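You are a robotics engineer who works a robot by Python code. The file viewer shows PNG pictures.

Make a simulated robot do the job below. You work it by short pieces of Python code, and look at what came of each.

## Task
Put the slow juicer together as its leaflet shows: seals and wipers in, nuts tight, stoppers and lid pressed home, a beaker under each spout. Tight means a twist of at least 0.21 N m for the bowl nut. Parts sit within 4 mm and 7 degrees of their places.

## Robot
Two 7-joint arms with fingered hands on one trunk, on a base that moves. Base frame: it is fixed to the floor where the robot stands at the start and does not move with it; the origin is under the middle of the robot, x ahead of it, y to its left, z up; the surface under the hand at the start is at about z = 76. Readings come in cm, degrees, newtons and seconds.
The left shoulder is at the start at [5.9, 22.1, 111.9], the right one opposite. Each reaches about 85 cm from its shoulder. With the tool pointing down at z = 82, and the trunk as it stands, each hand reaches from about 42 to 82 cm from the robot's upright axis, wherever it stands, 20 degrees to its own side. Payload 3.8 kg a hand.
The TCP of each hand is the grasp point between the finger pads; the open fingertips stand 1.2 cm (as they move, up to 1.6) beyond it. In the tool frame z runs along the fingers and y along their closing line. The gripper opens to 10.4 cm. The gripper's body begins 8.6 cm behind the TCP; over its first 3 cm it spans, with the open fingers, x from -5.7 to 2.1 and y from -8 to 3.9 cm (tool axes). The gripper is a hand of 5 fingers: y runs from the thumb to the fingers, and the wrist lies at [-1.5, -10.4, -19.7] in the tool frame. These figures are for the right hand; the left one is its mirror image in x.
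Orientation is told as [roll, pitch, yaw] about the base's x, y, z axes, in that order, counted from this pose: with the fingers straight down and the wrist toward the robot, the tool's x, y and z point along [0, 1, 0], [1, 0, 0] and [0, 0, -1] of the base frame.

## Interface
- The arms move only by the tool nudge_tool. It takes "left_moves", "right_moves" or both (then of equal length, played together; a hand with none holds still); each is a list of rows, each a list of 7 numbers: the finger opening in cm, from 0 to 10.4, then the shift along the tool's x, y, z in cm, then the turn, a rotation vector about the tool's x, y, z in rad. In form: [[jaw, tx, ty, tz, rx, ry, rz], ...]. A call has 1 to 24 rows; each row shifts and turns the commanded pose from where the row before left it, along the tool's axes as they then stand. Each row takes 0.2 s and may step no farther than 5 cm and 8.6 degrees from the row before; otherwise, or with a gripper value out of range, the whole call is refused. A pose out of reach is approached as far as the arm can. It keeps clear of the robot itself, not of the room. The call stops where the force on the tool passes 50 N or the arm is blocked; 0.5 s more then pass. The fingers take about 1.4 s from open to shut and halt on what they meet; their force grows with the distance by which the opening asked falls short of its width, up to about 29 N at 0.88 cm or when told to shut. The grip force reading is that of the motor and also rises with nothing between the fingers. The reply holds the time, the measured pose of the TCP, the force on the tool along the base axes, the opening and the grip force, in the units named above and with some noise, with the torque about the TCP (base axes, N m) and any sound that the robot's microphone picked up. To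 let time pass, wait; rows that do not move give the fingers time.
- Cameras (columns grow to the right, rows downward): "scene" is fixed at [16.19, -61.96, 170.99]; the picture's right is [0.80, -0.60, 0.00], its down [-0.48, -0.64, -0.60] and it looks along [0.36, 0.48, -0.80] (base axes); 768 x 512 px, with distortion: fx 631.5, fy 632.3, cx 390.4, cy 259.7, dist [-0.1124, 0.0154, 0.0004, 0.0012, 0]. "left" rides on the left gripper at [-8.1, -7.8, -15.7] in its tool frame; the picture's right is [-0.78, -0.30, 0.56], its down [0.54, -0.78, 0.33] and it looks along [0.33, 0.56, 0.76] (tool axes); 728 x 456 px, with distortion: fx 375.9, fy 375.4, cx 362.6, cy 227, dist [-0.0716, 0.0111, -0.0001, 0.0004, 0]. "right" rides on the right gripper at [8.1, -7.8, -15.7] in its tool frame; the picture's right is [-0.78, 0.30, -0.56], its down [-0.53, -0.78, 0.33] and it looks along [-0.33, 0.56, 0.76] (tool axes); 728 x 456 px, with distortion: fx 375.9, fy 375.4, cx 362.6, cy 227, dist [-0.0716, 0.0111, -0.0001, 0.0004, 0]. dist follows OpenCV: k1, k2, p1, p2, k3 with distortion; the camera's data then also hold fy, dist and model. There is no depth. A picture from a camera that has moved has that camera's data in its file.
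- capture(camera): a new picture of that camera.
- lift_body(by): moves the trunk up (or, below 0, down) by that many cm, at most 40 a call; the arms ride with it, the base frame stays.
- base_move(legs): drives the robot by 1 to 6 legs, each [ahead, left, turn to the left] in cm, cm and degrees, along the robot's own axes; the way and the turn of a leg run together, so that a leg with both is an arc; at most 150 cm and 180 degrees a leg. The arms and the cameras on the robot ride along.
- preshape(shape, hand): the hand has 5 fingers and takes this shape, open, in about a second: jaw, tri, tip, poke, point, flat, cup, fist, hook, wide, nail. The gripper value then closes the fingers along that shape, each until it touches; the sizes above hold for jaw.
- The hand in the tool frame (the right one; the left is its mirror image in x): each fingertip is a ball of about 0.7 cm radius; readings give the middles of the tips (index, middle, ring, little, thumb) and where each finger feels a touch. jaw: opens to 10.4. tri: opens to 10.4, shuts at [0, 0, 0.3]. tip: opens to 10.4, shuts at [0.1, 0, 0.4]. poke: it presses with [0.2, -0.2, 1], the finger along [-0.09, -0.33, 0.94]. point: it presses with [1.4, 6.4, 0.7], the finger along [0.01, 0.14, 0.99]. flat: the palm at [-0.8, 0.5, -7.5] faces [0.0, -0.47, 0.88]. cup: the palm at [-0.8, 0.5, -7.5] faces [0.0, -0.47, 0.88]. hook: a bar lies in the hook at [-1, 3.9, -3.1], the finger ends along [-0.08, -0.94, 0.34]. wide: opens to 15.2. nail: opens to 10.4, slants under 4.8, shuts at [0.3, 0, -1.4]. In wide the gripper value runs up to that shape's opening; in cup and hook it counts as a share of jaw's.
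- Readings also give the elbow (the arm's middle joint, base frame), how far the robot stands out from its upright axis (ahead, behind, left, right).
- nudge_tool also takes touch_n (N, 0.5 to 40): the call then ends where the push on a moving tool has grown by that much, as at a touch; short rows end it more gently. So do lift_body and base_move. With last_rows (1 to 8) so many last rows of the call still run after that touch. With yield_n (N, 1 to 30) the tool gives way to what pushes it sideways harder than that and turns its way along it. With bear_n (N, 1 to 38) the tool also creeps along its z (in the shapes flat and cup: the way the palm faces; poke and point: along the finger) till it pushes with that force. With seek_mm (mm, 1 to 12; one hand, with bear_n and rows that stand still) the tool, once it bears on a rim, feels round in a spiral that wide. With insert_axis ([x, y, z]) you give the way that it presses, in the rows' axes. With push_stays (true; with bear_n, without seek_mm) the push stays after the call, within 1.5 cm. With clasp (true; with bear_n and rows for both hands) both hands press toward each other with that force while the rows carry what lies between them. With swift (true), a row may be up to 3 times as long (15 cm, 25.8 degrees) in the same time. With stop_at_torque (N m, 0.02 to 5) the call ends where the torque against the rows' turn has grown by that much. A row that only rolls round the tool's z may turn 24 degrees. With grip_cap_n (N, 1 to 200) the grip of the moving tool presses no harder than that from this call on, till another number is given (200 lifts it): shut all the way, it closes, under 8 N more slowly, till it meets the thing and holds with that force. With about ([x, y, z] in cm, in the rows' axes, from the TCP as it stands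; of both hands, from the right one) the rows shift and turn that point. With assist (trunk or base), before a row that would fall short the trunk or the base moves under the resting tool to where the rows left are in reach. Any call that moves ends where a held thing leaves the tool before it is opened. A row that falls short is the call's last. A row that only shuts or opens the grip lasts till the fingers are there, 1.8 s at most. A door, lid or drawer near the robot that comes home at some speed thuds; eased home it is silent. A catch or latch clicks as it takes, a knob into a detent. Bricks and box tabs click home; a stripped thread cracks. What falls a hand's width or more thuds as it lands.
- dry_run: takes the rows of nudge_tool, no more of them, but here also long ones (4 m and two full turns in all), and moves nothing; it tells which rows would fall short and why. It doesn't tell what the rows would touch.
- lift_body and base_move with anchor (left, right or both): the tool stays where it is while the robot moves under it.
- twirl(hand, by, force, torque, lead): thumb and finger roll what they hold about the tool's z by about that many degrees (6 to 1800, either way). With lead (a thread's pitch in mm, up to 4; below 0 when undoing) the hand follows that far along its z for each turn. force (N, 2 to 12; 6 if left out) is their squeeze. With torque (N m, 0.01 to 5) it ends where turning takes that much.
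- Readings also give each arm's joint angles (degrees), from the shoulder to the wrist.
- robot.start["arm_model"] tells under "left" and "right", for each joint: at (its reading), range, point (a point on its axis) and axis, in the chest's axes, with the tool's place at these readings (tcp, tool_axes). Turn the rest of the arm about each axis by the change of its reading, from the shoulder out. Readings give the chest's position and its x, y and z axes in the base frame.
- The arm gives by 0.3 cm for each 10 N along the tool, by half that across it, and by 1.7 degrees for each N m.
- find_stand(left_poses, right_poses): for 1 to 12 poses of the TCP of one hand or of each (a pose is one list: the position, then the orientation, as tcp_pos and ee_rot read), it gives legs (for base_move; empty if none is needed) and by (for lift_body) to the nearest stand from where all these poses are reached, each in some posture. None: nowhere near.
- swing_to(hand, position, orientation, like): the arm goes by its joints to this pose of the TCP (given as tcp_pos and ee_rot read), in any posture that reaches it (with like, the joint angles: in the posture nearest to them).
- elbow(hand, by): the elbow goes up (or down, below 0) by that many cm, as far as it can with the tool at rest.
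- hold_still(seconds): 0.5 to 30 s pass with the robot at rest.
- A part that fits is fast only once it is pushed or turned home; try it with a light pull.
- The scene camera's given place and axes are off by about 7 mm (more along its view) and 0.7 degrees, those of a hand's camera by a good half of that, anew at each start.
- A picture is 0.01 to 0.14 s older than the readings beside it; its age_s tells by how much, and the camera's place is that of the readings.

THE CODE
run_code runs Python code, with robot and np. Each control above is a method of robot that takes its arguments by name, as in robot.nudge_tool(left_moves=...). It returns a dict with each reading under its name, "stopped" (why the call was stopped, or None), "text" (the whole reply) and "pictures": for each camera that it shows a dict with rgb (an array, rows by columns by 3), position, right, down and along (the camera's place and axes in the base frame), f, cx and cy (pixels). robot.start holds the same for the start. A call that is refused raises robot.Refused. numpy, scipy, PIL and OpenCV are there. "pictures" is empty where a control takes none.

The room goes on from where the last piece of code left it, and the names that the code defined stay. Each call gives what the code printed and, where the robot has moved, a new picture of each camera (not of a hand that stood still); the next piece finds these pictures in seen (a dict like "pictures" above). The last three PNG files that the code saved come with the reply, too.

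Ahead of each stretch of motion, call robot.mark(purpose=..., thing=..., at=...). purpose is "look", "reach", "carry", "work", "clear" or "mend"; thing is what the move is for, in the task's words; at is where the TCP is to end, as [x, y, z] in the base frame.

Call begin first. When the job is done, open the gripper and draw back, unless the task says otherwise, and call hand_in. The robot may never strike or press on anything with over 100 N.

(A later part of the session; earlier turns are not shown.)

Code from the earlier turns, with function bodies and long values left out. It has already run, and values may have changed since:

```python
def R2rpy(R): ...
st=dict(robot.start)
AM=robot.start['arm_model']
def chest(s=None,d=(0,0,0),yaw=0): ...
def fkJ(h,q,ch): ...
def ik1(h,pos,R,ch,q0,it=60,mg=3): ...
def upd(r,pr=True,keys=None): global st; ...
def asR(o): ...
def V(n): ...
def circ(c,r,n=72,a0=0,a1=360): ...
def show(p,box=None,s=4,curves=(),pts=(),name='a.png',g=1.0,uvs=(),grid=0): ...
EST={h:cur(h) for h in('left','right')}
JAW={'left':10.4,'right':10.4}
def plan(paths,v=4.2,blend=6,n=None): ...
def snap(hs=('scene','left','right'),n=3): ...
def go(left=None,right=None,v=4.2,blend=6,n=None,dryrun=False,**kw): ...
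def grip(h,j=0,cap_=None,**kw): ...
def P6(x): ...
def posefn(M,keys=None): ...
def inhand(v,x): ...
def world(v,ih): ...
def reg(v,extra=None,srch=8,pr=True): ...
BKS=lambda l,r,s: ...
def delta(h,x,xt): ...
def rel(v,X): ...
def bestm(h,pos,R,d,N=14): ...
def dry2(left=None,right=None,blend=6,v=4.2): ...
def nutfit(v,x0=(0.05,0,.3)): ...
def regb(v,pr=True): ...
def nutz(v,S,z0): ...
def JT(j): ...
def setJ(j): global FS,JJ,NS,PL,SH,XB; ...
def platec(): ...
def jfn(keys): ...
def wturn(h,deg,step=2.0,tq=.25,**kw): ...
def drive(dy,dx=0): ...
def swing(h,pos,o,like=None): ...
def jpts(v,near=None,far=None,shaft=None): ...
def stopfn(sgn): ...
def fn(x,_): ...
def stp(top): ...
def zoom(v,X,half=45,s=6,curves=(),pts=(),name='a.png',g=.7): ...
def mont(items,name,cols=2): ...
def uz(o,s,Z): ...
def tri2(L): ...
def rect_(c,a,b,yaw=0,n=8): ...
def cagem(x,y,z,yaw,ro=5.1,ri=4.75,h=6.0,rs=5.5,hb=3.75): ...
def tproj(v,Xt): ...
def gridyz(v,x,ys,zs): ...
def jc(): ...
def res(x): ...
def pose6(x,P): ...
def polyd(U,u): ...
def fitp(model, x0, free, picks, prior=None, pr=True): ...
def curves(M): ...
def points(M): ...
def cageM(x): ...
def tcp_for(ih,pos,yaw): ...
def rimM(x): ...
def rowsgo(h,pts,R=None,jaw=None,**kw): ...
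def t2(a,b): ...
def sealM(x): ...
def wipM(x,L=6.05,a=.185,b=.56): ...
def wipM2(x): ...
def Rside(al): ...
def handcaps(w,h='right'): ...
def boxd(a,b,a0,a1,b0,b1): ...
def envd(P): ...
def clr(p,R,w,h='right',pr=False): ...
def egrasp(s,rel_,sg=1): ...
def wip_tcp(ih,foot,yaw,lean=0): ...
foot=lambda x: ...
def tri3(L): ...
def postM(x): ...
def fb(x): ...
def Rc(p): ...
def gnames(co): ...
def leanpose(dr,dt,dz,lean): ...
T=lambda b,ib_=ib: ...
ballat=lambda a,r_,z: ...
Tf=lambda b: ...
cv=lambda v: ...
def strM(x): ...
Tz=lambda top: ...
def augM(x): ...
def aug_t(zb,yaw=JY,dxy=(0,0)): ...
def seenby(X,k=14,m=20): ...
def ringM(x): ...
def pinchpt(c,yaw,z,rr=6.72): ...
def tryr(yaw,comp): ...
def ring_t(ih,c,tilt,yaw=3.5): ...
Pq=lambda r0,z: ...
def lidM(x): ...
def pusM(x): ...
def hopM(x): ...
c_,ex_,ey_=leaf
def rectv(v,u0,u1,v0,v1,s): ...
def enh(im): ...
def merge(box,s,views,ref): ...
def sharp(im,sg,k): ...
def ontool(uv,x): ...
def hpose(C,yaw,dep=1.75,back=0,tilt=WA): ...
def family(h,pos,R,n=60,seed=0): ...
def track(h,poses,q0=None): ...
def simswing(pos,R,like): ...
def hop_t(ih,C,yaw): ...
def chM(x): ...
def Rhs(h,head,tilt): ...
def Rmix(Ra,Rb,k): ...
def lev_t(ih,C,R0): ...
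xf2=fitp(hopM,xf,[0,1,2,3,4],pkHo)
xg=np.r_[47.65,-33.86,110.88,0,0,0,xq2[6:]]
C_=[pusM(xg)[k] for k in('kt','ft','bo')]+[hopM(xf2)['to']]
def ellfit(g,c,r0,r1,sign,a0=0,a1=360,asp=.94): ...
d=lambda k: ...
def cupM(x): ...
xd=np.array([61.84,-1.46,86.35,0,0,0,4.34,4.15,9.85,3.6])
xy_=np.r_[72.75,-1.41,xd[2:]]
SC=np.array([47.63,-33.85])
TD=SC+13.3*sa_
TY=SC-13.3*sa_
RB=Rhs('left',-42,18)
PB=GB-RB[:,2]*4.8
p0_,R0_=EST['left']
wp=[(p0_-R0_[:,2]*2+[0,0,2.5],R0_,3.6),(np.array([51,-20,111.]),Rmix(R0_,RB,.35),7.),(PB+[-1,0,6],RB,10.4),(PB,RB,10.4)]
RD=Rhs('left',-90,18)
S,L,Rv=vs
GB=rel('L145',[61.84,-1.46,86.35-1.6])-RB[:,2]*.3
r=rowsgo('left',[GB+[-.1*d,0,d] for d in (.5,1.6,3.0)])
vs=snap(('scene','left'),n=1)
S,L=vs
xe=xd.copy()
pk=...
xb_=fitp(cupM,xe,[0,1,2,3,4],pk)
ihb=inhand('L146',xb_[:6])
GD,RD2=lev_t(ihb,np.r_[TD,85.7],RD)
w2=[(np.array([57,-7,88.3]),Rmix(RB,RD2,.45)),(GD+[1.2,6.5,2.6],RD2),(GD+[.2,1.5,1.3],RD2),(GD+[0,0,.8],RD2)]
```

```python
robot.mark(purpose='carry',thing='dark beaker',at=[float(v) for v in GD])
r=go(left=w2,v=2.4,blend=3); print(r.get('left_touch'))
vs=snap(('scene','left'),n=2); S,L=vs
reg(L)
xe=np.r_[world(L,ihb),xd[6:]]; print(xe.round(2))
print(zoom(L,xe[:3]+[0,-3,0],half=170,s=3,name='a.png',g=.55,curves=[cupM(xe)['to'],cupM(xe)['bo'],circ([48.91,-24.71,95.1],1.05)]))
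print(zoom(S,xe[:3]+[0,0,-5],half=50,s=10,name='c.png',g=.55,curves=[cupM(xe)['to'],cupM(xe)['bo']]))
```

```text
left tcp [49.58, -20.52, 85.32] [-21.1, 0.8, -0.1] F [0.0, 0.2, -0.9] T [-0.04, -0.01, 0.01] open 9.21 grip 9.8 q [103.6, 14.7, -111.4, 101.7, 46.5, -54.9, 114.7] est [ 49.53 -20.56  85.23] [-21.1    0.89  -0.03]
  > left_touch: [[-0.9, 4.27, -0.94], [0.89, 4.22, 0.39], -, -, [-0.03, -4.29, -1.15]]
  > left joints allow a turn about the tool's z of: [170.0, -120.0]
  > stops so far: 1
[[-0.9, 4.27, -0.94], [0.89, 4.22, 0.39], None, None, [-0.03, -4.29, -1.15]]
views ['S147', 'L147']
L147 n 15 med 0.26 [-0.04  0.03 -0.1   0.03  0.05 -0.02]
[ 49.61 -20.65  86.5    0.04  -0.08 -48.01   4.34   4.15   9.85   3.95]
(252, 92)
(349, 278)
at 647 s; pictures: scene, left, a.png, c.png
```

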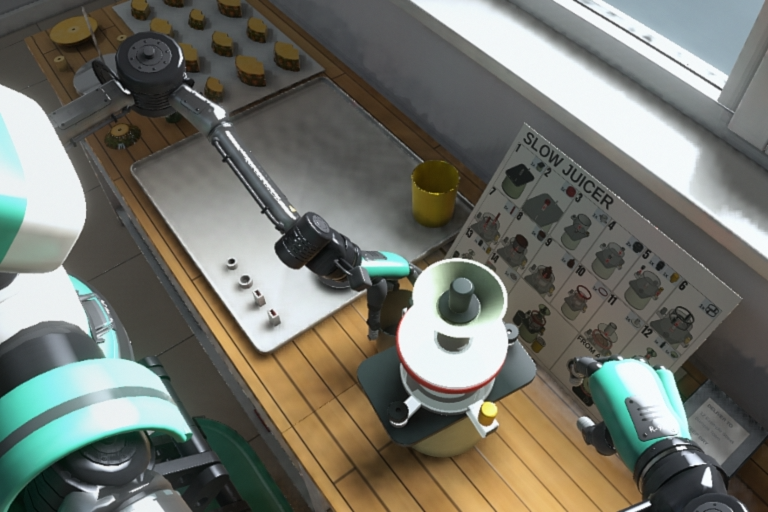

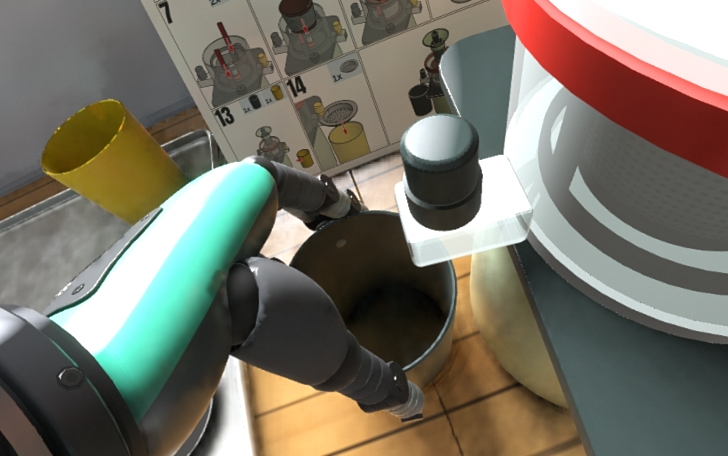

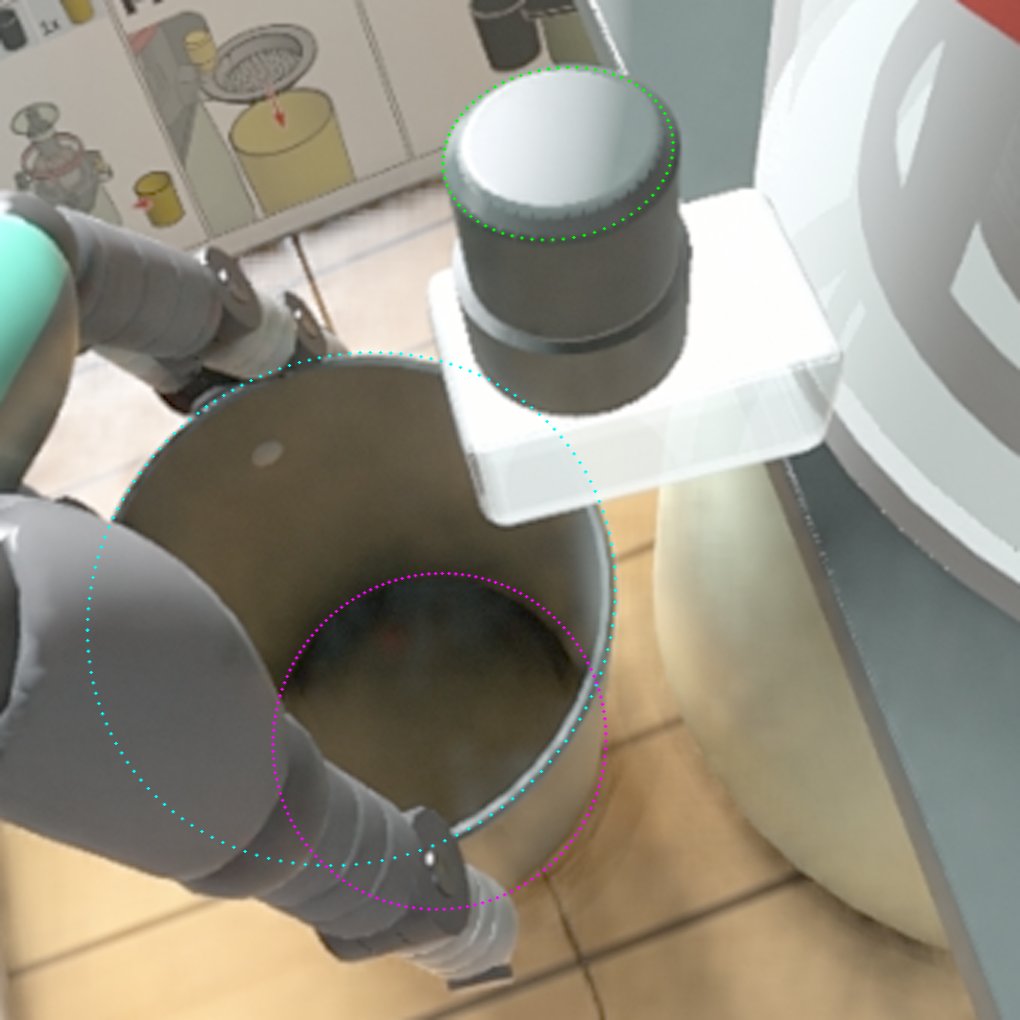

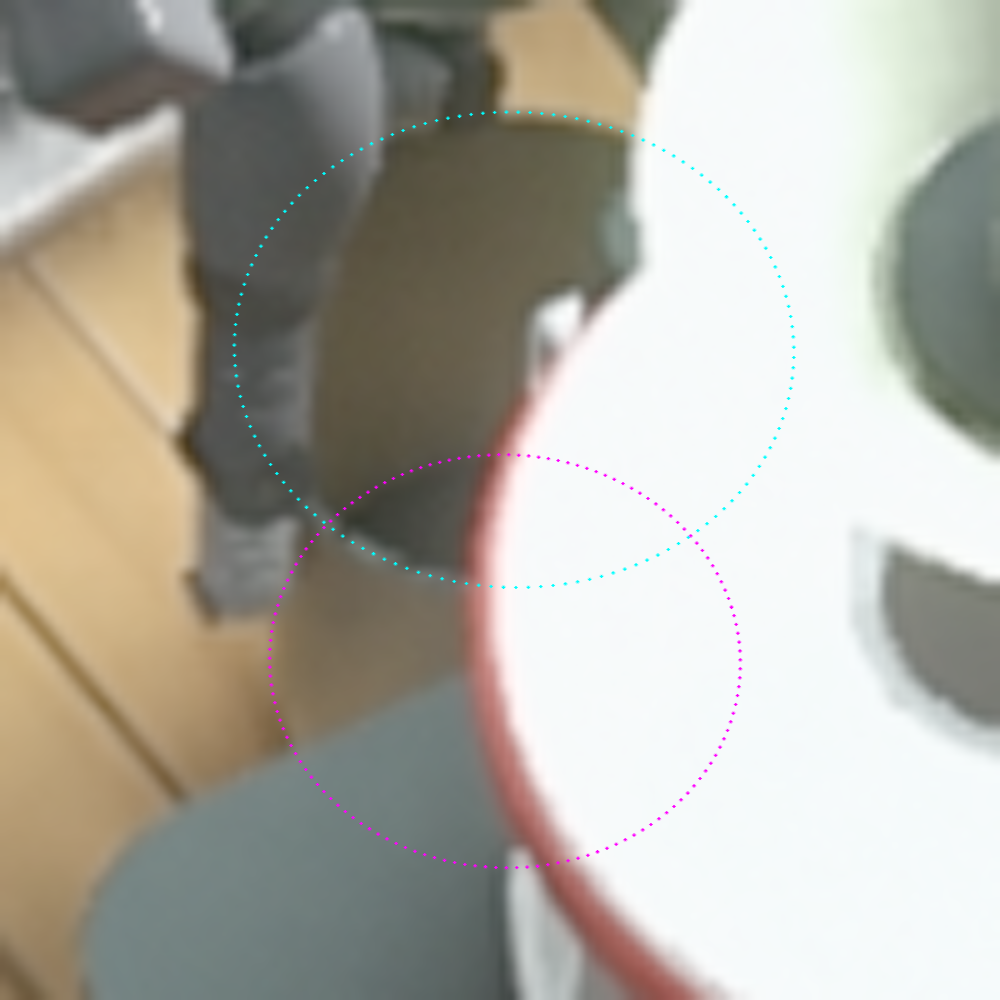

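```python
p0_,R0_=EST['left']; p1=p0_+[-.12,-.03,0]
r=rowsgo('left',[p1+[0,0,-d] for d in (.35,.6,.8,1.0,1.15)],touch_n=1.8); print(p0_[2]-EST['left'][0][2])
p0_,R0_=EST['left']
robot.mark(purpose='clear',thing='dark beaker',at=[float(v) for v in p0_-R0_[:,2]*6])
r=rowsgo('left',[(p0_,R0_,10.4),(p0_,R0_,10.4)]); print(r['left_fingertips'],r.get('left_touch'))
if r['left_opening']>9.9:
    rowsgo('left',[p0_-R0_[:,2]*d for d in (.8,2.4,4.5,6)])
vs=snap(('scene','left'),n=2); S,L=vs
reg(L)
xe=np.r_[TD,85.7,0,0,0,xd[6:]]
print(zoom(L,xe[:3]+[0,-1,-2],half=130,s=4,name='a.png',g=.55,curves=[cupM(xe)['to'],cupM(xe)['bo'],circ([48.91,-24.71,95.1],1.05)]))
print(zoom(S,xe[:3]+[0,0,-5],half=50,s=10,name='c.png',g=.55,curves=[cupM(xe)['to'],cupM(xe)['bo']]))
```

```text
left tcp [49.52, -20.53, 84.85] [-21.2, 0.8, -0.1] F [-0.3, 0.4, -1.3] T [-0.02, 0.04, -0.01] open 9.14 grip 10.2 q [102.9, 14.7, -111.5, 101.7, 45.6, -55.0, 115.1] est [ 49.54 -20.52  84.76] [-21.16   0.79  -0.04]
  > left_touch: [[-0.88, 4.25, -1.05], [0.91, 4.07, 0.39], -, -, [-0.07, -4.43, -1.19]]
  > left joints allow a turn about the tool's z of: [170.0, -120.0]
  > stops so far: 1
  > stopped in row 4 (left hand): the force on the tool changed by as much as was asked; the commanded pose now lies on the row's line, as far along as the tool got
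0.46748323905133304
left tcp [49.5, -20.53, 84.89] [-21.2, 0.8, -0.1] F [-0.6, 0.7, -0.8] T [-0.02, -0.03, 0.02] open 9.85 grip 0.0 q [102.9, 14.7, -111.5, 101.7, 45.6, -55.0, 115.1] est [ 49.53 -20.52  84.78] [-21.17   0.78  -0.04]
  > left_mean force: [-0.23, 0.0, 0.1]
  > right_mean force: [0.05, 0.14, -0.11]
  > left joints allow a turn about the tool's z of: [170.0, -120.0]
  > stops so far: 1
[[-0.83, 5.75, 0.26], [0.94, 5.92, 0.49], [2.55, -0.66, -5.49], [3.55, -0.8, -6.3], [-0.14, -5.94, 0.12]] None
views ['S148', 'L148']
L148 n 11 med 0.26 [ 0.06 -0.01 -0.04 -0.   -0.01  0.01]
(261, 164)
(348, 281)
at 654 s; pictures: scene, left, a.png, c.png
```

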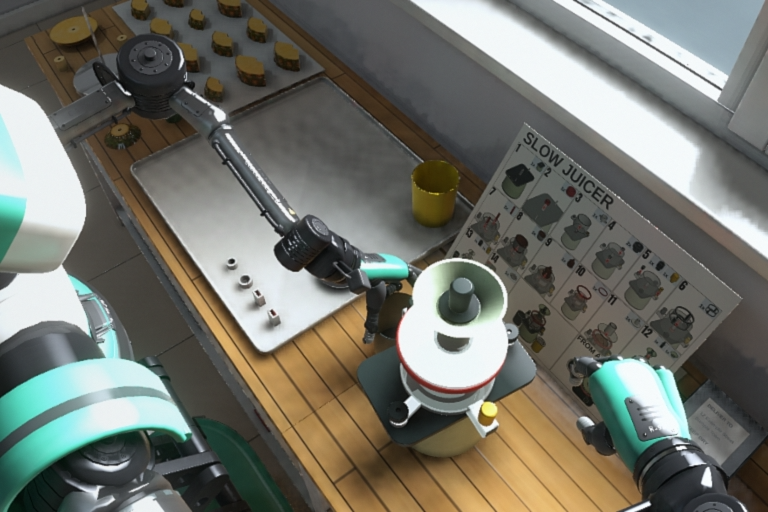

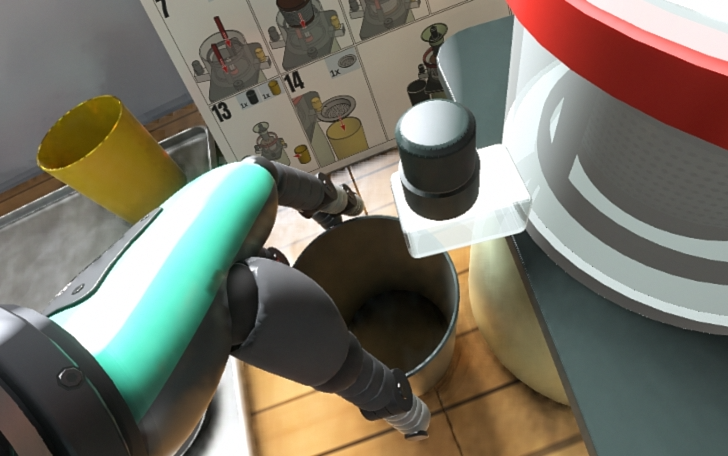

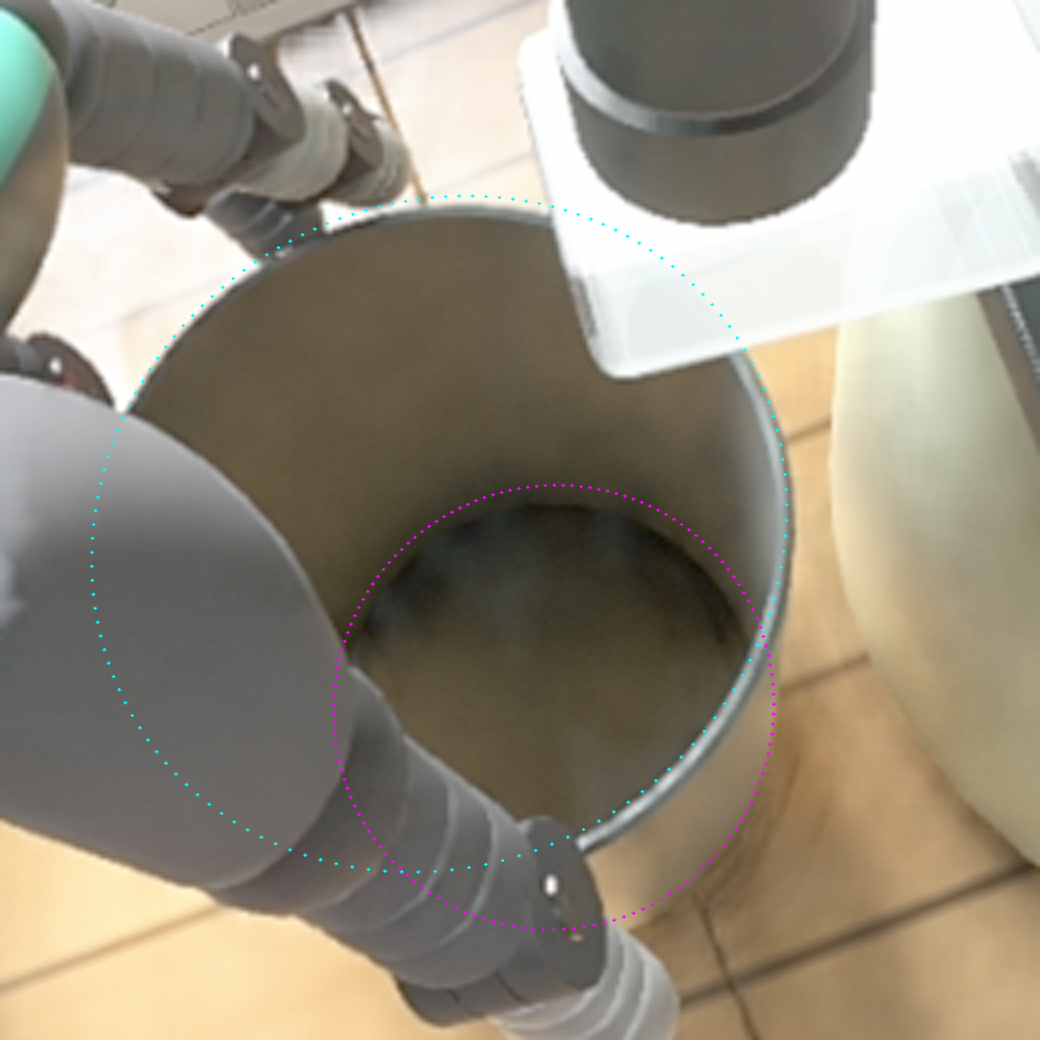

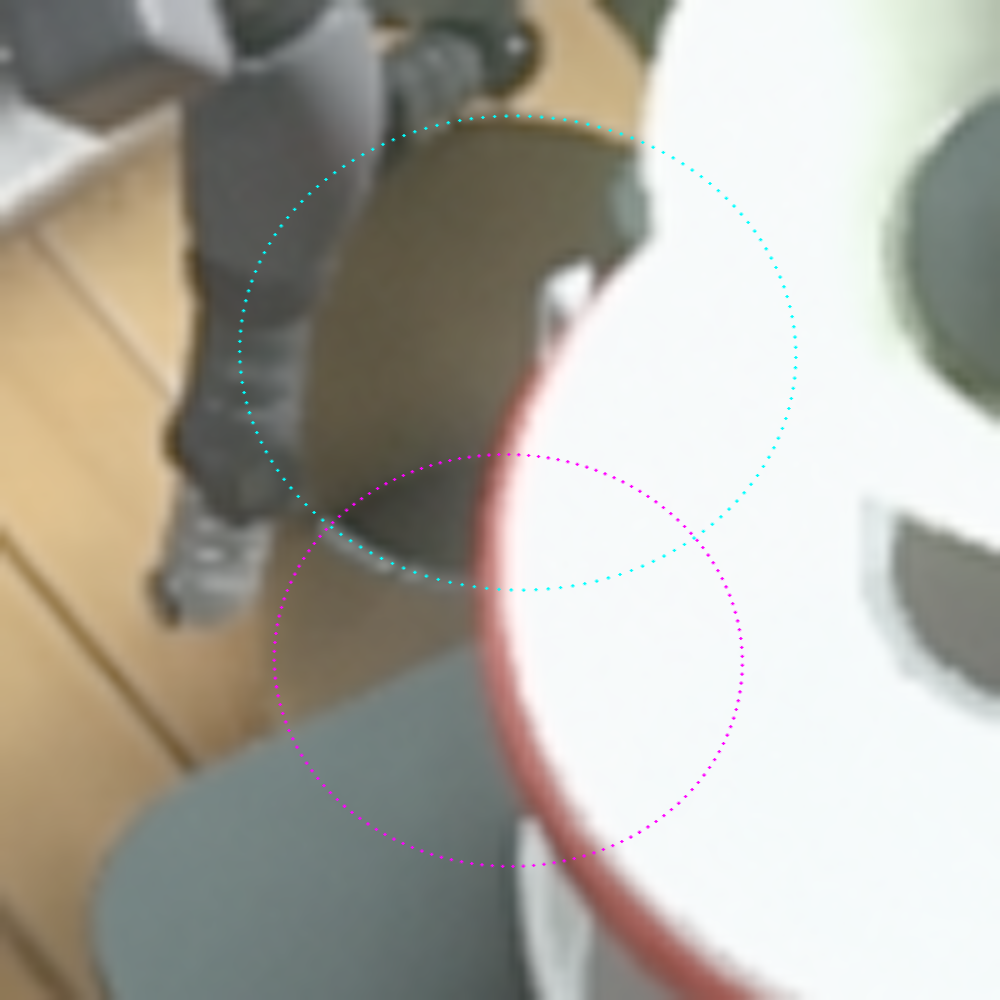

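```python
pk=[('L148',(261,164),4,dict(to=[(133,408),(200,318),(330,230),(440,205),(545,213),(750,360),(785,450),(793,540),(770,650),(720,745),(650,815),(590,848)],bo=[(640,922),(700,885),(750,815),(772,740)]))]
xdf=fitp(cupM,np.r_[TD,85.7,0,0,0,xd[6:]],[0,1],pk); print('off',xdf[:2]-TD)
c0,C0=chest(); print(c0, st['right_joint angles'])
def armclr(h,q,ch):
    p,Rt,P__,_=fkJ(h,q,ch); sg=1 if h=='right' else -1
    pts=[(P__[1]+(P__[3]-P__[1])*k,5.) for k in np.linspace(.3,1,5)]+[(P__[3]+(P__[5]-P__[3])*k,3.5) for k in np.linspace(0,1,8)]+[(P__[5],4.8),(p+Rt@[sg*8.1,-7.8,-15.7],3.),(p+Rt@[-sg*1.5,-5,-13],4.5),(p+Rt@[-sg*1.5,1,-9],4.2),(p+Rt@[0,5.8,-3],1.8),(p+Rt@[0,-5.5,-3],1.6)]
    best=99
    for X,r_ in pts:
        d=np.hypot(*(X[:2]-SC))
        for rr,zt in ((7.5,99.2),(5.6,108.7),(1.4,111)): best=min(best,np.hypot(max(d-rr,0),max(X[2]-zt,0))-r_)
    return best
def trk(h,wps,ch,q0,p0R0,v=2.5,blend=5):
    sv=EST[h]; EST[h]=p0R0
    try: PP=plan({h:wps},v,blend)[h]
    finally: EST[h]=sv
    q=np.array(q0,float); lo,hi=np.array(AM[h]['range']).T; Q=[];N=[];C=[]
    for a,b,c in PP: q,n=ik1(h,a,b,ch,q,mg=1); Q.append(q);N.append(n);C.append(armclr(h,q,ch))
    Q=np.array(Q); mg=np.minimum(Q-lo,hi-Q).min(0)
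    return Q,max(N),mg,min(C)
for dy in (10,16,22):
  for hd in (60,80):
    ch=(c0+[0,dy,0],C0); RY=Rhs('right',hd,18); GY=np.array([72.75,-1.41,84.75])-RY[:,2]*.3; RT=Rhs('right',85,18); GT=np.r_[TY,84.4]
    s0=(EST['right'][0]+[0,dy,8],EST['right'][1]); q0,_=ik1('right',*s0,ch,st['right_joint angles'])
    w1=[(np.array([55,-18,115.]),RY,10),(GY+[-2,-2,10],RY),(GY,RY)]
    Q,n,mg,c=trk('right',w1,ch,q0,s0); print(dy,hd,'pick',Q[-1].round(0),round(n,1),mg.round(0),round(c,1))
    for nm,w in (('front',[(GY+[0,0,4],RY),(np.array([45,-10,102.]),RT),(np.array([31,-24,104.]),RT),(np.array([31,-44,104.]),RT),(np.array([43,-55,92.]),RT),(GT+[-.7,-5,2],RT),(GT,RT)]),('over',[(GY+[0,0,4],RY),(np.array([52,-12,116.]),RT),(np.array([46,-25,122.]),RT),(np.array([44,-46,122.]),RT),(np.array([44,-55,108.]),RT),(GT+[-.7,-6,2],RT),(GT,RT)])):
        Q2,n,mg,c=trk('right',w,ch,Q[-1],(GY,RY)); print('     ',nm,Q2[-1].round(0),round(n,1),mg.round(0),round(c,1))
```

```text
fit [ 49.3  -20.68  85.7    0.     0.     0.     4.34   4.15   9.85   3.95] rms 0.81 max 1.69
off [-0.18 -0.  ]
[  1.43  -8.5  114.18] [59.6, 82.1, -25.8, 76.0, 135.4, -86.3, -61.4]
10 60 pick [ 79.   8. -71.  52.  32. -64.  84.] 0.0 [78. 31. 76. 32. 42. 12. 88.] 4.3
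      front [ 65.  99. -78.  97. 116. -31.  -7.] 4.1 [89.  6. 68.  1. 35. 30. 88.] 2.2
      over [ 60.  99. -74.  97. 117. -30.  -7.] 0.0 [77. 32. 72. 34. 37. 13. 88.] 3.5
10 80 pick [ 78.  12. -68.  52.  45. -54.  58.] 0.0 [ 80.  35.  79.  38.  42.  18. 110.] 2.9
      front [ 65.  99. -78.  97. 116. -31.  -7.] 4.1 [90.  6. 69.  1. 35. 32. 94.] 2.2
      over [ 62.  99. -75.  97. 117. -31.  -7.] 0.0 [ 76.  36.  71.  34.  37.  13. 108.] 3.2
16 60 pick [ 76.  17. -67.  60.  32. -64.  80.] 0.0 [82. 40. 80. 35. 42. 16. 92.] 6.1
      front [ 72.  96. -85.  84. 127. -37. -22.] 1.7 [90.  8. 62.  1. 32. 36. 92.] 3.5
      over [ 55.  97. -69.  84. 131. -36. -24.] 0.0 [79. 41. 78. 36. 29. 12. 92.] 3.5
16 80 pick [ 75.  20. -64.  58.  47. -54.  53.] 0.0 [ 82.  43.  83.  42.  42.  18. 117.] 4.9
      front [ 72.  96. -85.  84. 127. -37. -22.] 1.7 [ 90.   8.  62.   1.  32.  39. 103.] 3.5
      over [ 57.  97. -71.  84. 131. -36. -24.] 0.0 [ 78.  44.  76.  36.  29.  12. 114.] 3.5
22 60 pick [ 73.  25. -63.  64.  34. -63.  75.] 0.0 [85. 48. 84. 39. 42. 17. 97.] 6.6
      front [ 77.  91. -88.  68. 136. -46. -35.] 0.0 [84. 11. 59.  4. 26. 40. 97.] 3.5
      over [ 28.  92. -42.  68. 139. -45. -36.] 0.0 [69. 48. 85. 38. 25.  7. 97.] 3.5
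22 80 pick [ 73.  27. -60.  60.  50. -54.  46.] 0.0 [ 85.  50.  87.  46.  43.  17. 124.] 6.6
      front [ 77.  91. -88.  68. 136. -46. -35.] 0.0 [ 84.  12.  59.   4.  26.  45. 112.] 3.5
      over [ 32.  92. -45.  68. 138. -45. -36.] 0.0 [ 68.  50.  87.  38.  26.   8. 122.] 3.5
at 654 s; pictures: none, as the robot has not moved
```

```python
RY=Rhs('right',65,18); GY=np.array([72.75,-1.41,84.75])-RY[:,2]*.3
p0_,R0_=EST['left']; pr0,Rr0=EST['right']
wl=[(p0_-R0_[:,2]*6,R0_,10.4),(np.array([47,-6,97.]),asR([-14,0,-8]),10.4),(np.array([44,13,100.]),asR([0,-10,-20]),10.4)]
wr=[(pr0+[0,1,5],Rmix(Rr0,RY,.25),3.),(np.array([49,-42,118.5]),RY,6.)]
dry2(left=wl,right=wr,v=3.2,blend=3)
```

```text
17 ['every row is in reach']
at 654 s; pictures: scene
```

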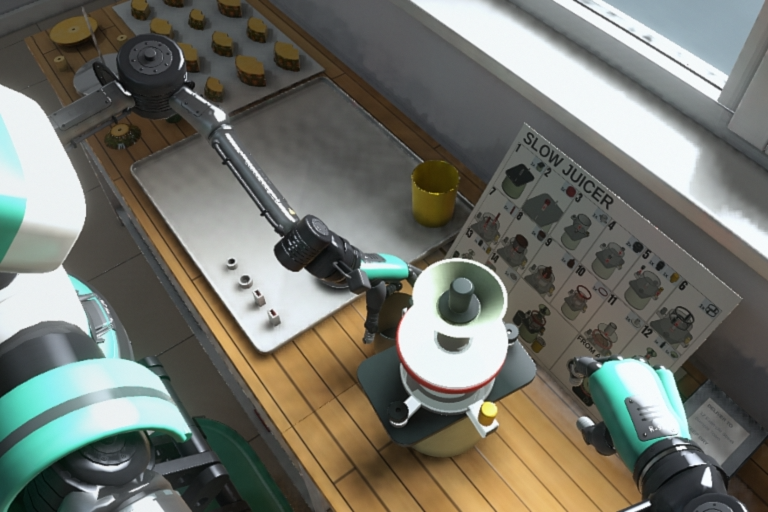

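```python
robot.mark(purpose='clear',thing='dark beaker',at=[44.,13.,100.])
r=go(left=wl,right=wr,v=3.2,blend=2.5)
if r['right_tcp_pos'][2]>117 and r['stopped'] is None:
    robot.mark(purpose='reach',thing='yellow beaker',at=[float(v) for v in GY])
    r=robot.preshape(shape='tri',hand='right'); upd(r,False); JAW['right']=10.4
    r=drive(14)
vs=snap(); S,L,Rv=vs
reg(Rv); reg(L)
show(V(Rv),s=1.6,name='a.png',g=.7,curves=[cupM(xy_)['to'],cupM(xdf)['to'],hopM(xf2)['to'],circ([50.77,-2.02,77.6],4.8)])
```

```text
left tcp [44.16, 13.03, 99.98] [-0.2, -10.0, -19.9] F [-0.6, 0.0, -0.1] T [0.0, -0.02, -0.01] open 9.85 grip 0.0 q [131.1, 88.6, -113.4, 139.7, 69.9, -55.8, 38.9] est [ 44.02  13.02 100.  ] [ -0.08 -10.01 -19.93]
right tcp [49.17, -42.04, 118.39] [17.9, 0.0, -25.0] F [-0.9, 0.1, -0.3] T [0.0, 0.0, 0.01] open 6.03 grip 0.1 q [82.9, 67.7, -28.0, 108.3, 73.0, -103.5, 58.1] est [ 49.05 -42.03 118.47] [ 17.97  -0.   -25.01]
  > left joints allow a turn about the tool's z of: [210.0, -140.0]
  > right joints allow a turn about the tool's z of: [100.0, -120.0]
  > stops so far: 1
left tcp [43.91, 27.02, 99.95] [-0.3, -10.0, -19.8] F [0.3, 1.0, -0.1] T [-0.02, -0.01, -0.06] open 9.85 grip 0.0 q [131.2, 88.6, -113.4, 139.7, 70.0, -55.9, 39.0] est [43.95 27.03 99.91] [ -0.3  -10.04 -19.76]
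right tcp [49.02, -27.98, 118.44] [17.8, -0.1, -24.9] F [0.6, -0.1, 1.7] T [-0.01, 0.0, 0.01] open 10.3 grip 0.0 q [82.9, 67.8, -28.0, 108.3, 73.0, -103.5, 58.0] est [ 49.06 -28.03 118.51] [ 17.79  -0.07 -24.94]
  > stops so far: 1
[-0.21, 5.52, 0.0] [1.5, 5.51, 114.16]
views ['S149', 'L149', 'R149']
R149 n 61 med 0.11 [-0.05  0.02  0.16 -0.07 -0.02 -0.03]
L149 no matches
at 660 s; pictures: scene, right, left, a.png
```

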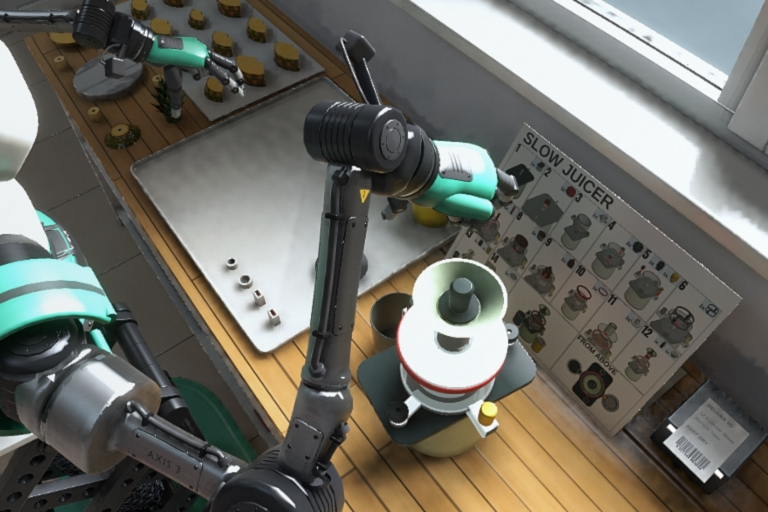

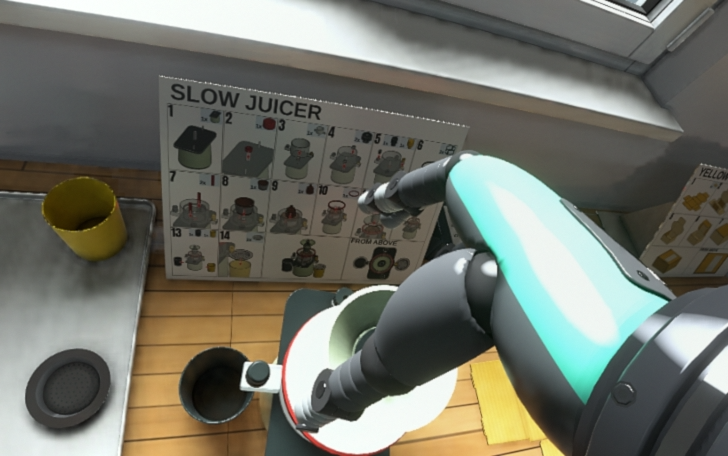

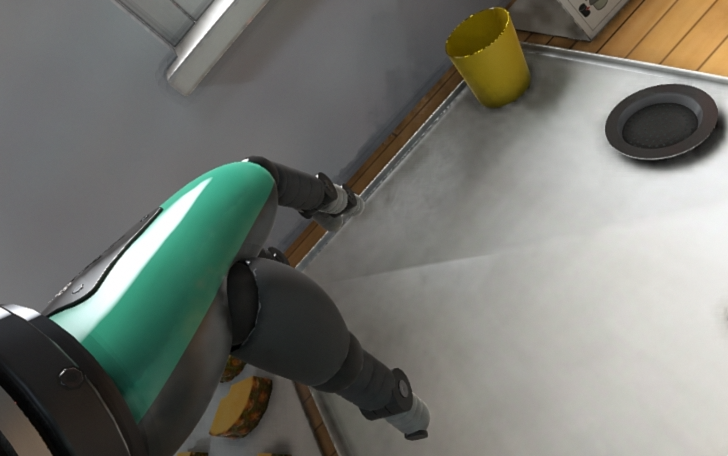

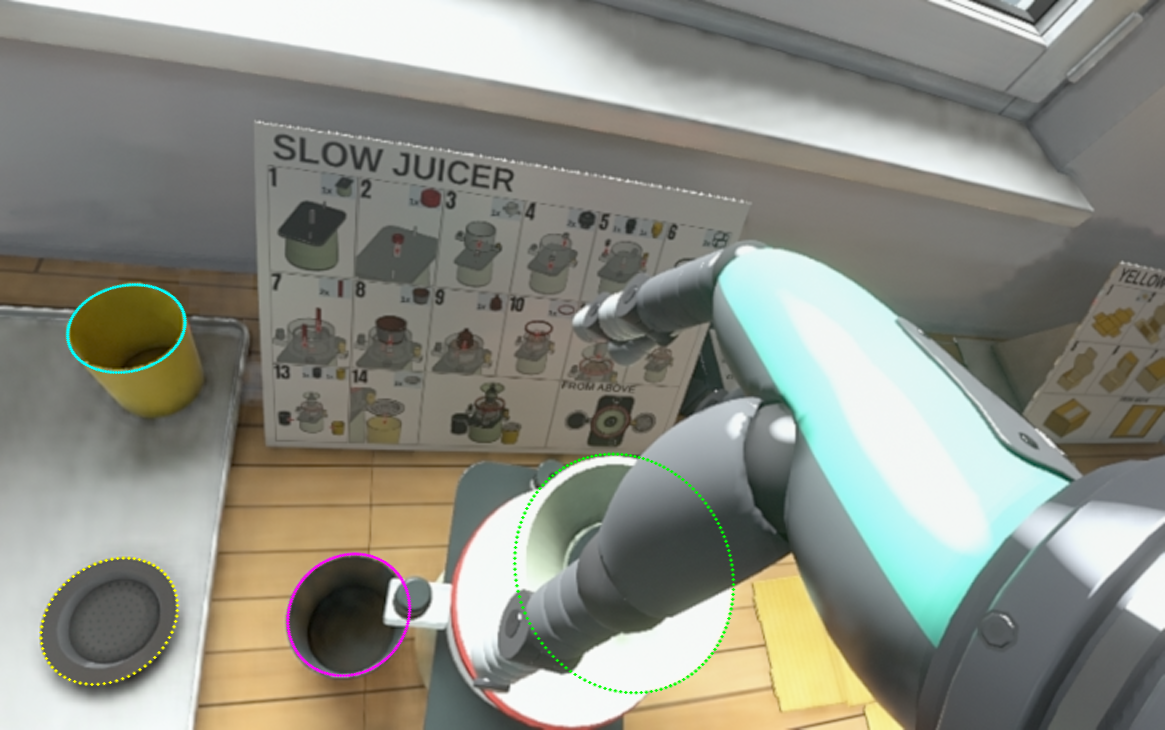

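```python
print(c_+(-14.25)*ex_-12*ey_, c_-15.6*ex_+19*ey_)
RY=Rhs('right',85,15); GY=np.array([72.75,-1.41,84.7])-RY[:,2]*.3; PY=GY+[0,0,4.6]
wr=[(np.array([53,-14,115.]),RY,10.4),(np.array([67,-1,99.]),RY,10.4),(PY+[-.3,0,2.5],RY,10.4),(PY,RY,10.4)]
ch=chest(); Q,n,mg,c=trk('right',wr+[(GY,RY)],ch,st['right_joint angles'],EST['right']); print(Q[-1].round(0),n,mg.round(0),c)
dry2(right=wr+[(GY,RY)],v=3.6)
if n<.1 and c>2.5:
    go(right=wr,v=3.6,blend=4)
    vs=snap(); S,L,Rv=vs
    print(zoom(Rv,xy_[:3]+[0,0,-2],half=150,s=3.5,name='a.png',g=.55,curves=[cupM(xy_)['to'],cupM(xy_)['bo']]))
    print(st['right_fingertips'])
```

```text
[ 80.13 -12.9  103.32] [ 63.87 -12.63  76.9 ]
[ 74.  15. -59.  54.  44. -56.  44.] 0.0184912612438625 [ 85.  38.  88.  35.  91.  12. 114.] 5.636596927554727
18 ['every row is in reach']
right tcp [72.61, -1.41, 89.54] [15.1, 0.2, -4.9] F [-0.2, 0.2, -0.2] T [0.0, -0.02, -0.01] open 10.3 grip 0.0 q [77.9, 16.2, -57.9, 57.1, 45.8, -61.8, 44.8] est [72.69 -1.45 89.54] [15.05  0.1  -4.98]
  > right joints allow a turn about the tool's z of: [50.0, -50.0]
  > stops so far: 1
views ['S150', 'L150', 'R150']
(180, 163)
[[0.93, 5.73, 0.32], [-0.88, 5.84, 0.43], [-2.57, -0.74, -5.46], [-3.59, -0.86, -6.18], [0.1, -6.02, 0.2]]
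at 665 s; pictures: scene, right, a.png
```

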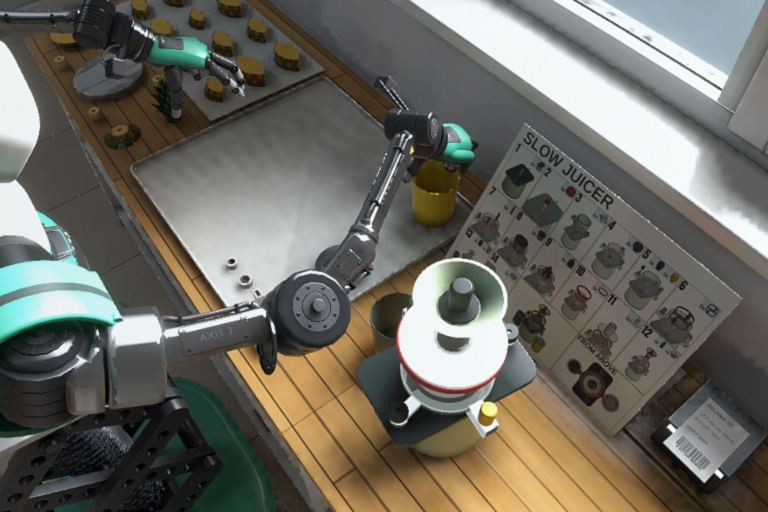

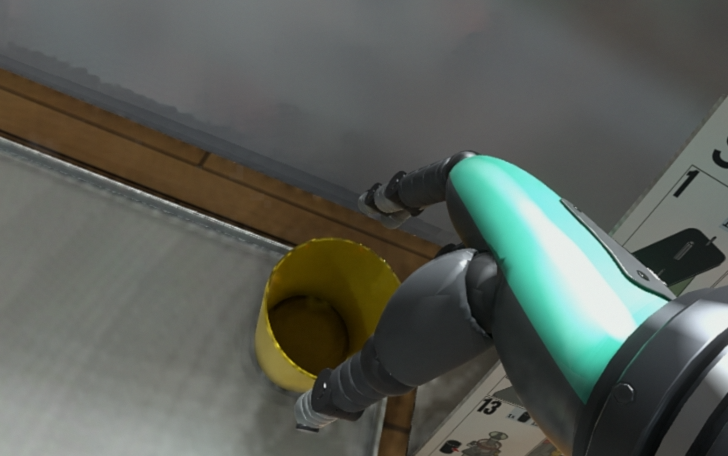

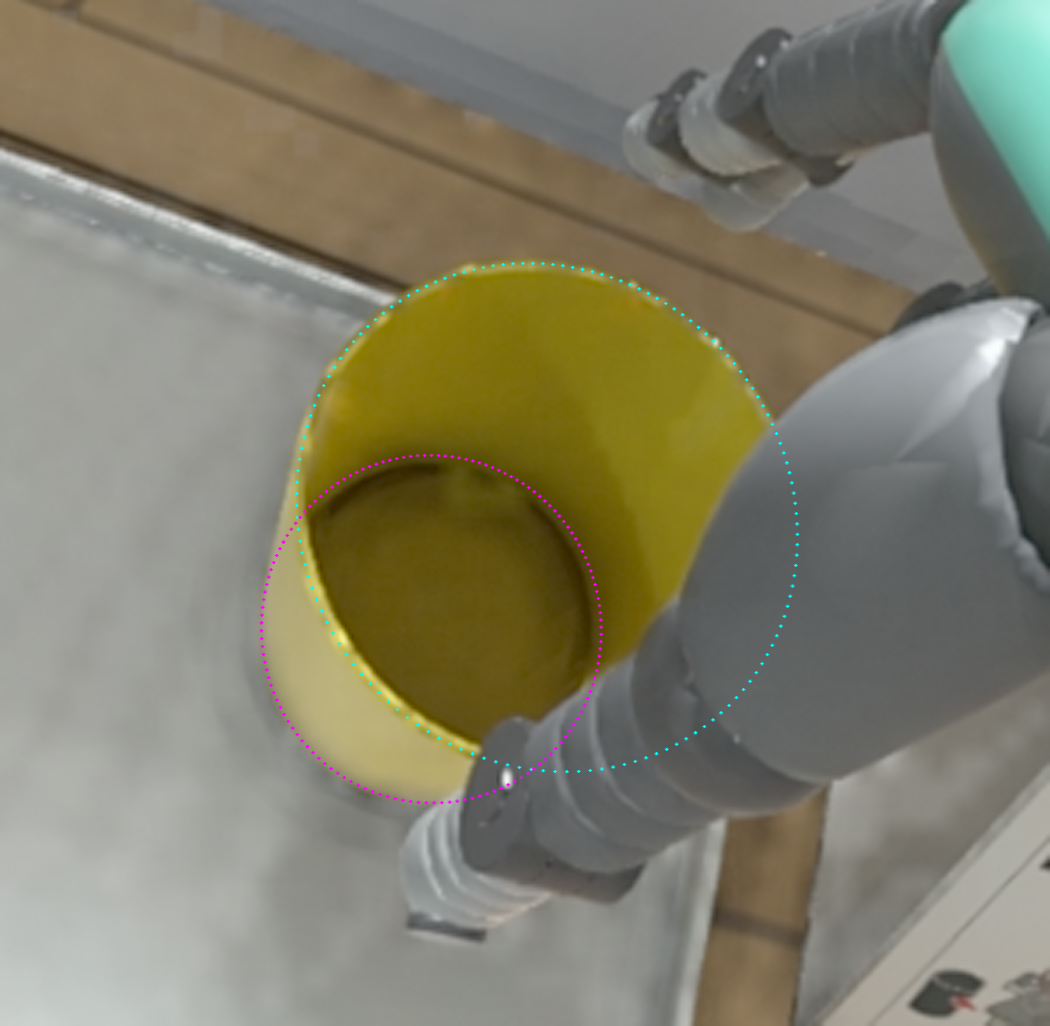

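```python
GY=rel('R150',[72.75,-1.41,84.7])-RY[:,2]*.3; print(GY)
rowsgo('right',[(GY+[0,0,d],RY,10.4) for d in (3.5,2.1,1.0,.3,0)])
r=grip('right',0,12); print(r.get('right_touch'))
if r['right_finger_force']<6: r=grip('right',0,12)
if r['right_finger_force']>6:
    robot.mark(purpose='carry',thing='yellow beaker',at=[float(TY[0]),float(TY[1]),84.4])
    r=rowsgo('right',[GY+[-.15*d,0,d] for d in (.5,1.6,3.0)]); print(r.get('right_touch'),r['right_fingertips'])
vs=snap(n=1); S,L,Rv=vs
xe=xy_.copy(); xe[2]+=3.0; xe[0]-=.45
print(zoom(Rv,xe[:3]+[0,0,-2],half=150,s=3.5,name='a.png',g=.55,curves=[cupM(xe)['to'],cupM(xe)['bo']]))
print(zoom(L,xe[:3]+[0,0,-5],half=60,s=8,name='b.png',g=.55,curves=[cupM(xe)['to'],cupM(xe)['bo']]))
print(zoom(S,xe[:3]+[0,0,-5],half=50,s=10,name='c.png',g=.55,curves=[cupM(xe)['to'],cupM(xe)['bo']]))
```

```text
[72.84 -1.59 85.09]
right tcp [72.88, -1.58, 85.09] [15.2, 0.2, -4.9] F [0.4, -0.1, -0.1] T [0.0, -0.03, -0.01] open 10.3 grip 0.1 q [74.7, 14.9, -58.2, 53.4, 44.3, -56.9, 43.7] est [72.83 -1.59 85.11] [15.06  0.09 -4.98]
  > right joints allow a turn about the tool's z of: [40.0, -50.0]
  > stops so far: 1
right tcp [72.88, -1.57, 85.11] [15.1, 0.2, -4.9] F [1.3, 0.9, 1.2] T [-0.01, -0.03, 0.01] open 9.05 grip 0.1 q [74.7, 14.9, -58.2, 53.5, 44.3, -56.9, 43.7] est [72.82 -1.59 85.12] [15.09  0.15 -4.96]
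  > left_mean force: [0.04, -0.16, 0.13]
  > right_mean force: [-0.08, -0.1, 0.05]
  > right_touch: [[0.84, 3.96, -1.25], -, -, -, [0.1, -4.67, -1.36]]
  > right joints allow a turn about the tool's z of: [40.0, -50.0]
  > stops so far: 1
[[0.77, 5.29, 0.47], [-0.89, 4.89, 0.37], [-2.57, -0.74, -5.46], [-3.59, -0.86, -6.18], [0.01, -5.53, 0.2]]
[[0.84, 3.96, -1.25], None, None, None, [0.1, -4.67, -1.36]]
right tcp [72.79, -1.49, 85.21] [15.1, 0.2, -4.9] F [-0.5, 0.7, 0.3] T [-0.02, 0.0, -0.03] open 8.92 grip 12.3 q [74.7, 14.9, -58.2, 53.5, 44.3, -56.9, 43.7] est [72.82 -1.58 85.14] [15.09  0.18 -4.95]
  > left_mean force: [0.01, -0.19, -0.02]
  > right_mean force: [-0.01, 0.02, 0.83]
  > right_touch: [[0.8, 4.09, -1.1], [-0.67, 4.12, 0.44], -, -, [0.19, -4.43, -1.25]]
  > right joints allow a turn about the tool's z of: [40.0, -50.0]
  > stops so far: 1
[[0.77, 5.29, 0.47], [-0.98, 4.5, 0.4], [-2.49, -0.66, -5.64], [-3.61, -0.74, -6.3], [-0.07, -5.12, 0.41]]
right tcp [72.44, -1.58, 88.2] [15.0, 0.3, -4.9] F [0.2, -0.3, -1.0] T [0.02, -0.02, -0.02] open 8.91 grip 11.5 q [76.1, 16.5, -57.2, 57.6, 44.5, -61.0, 44.8] est [72.41 -1.61 88.12] [15.06  0.21 -4.94]
  > right_touch: [[0.82, 4.05, -1.08], [-0.78, 4.04, 0.4], -, -, [0.13, -4.42, -1.35]]
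  > right joints allow a turn about the tool's z of: [50.0, -50.0]
  > stops so far: 1
[[0.82, 4.05, -1.08], [-0.78, 4.04, 0.4], None, None, [0.13, -4.42, -1.35]] [[0.78, 5.04, 0.5], [-0.98, 4.5, 0.4], [-2.56, -0.66, -6.4], [-3.65, -0.69, -7.01], [-0.07, -5.12, 0.41]]
views ['S151', 'L151', 'R151']
(194, 144)
(424, -15)
(382, 135)
at 669 s; pictures: scene, right, a.png, b.png, c.png
```

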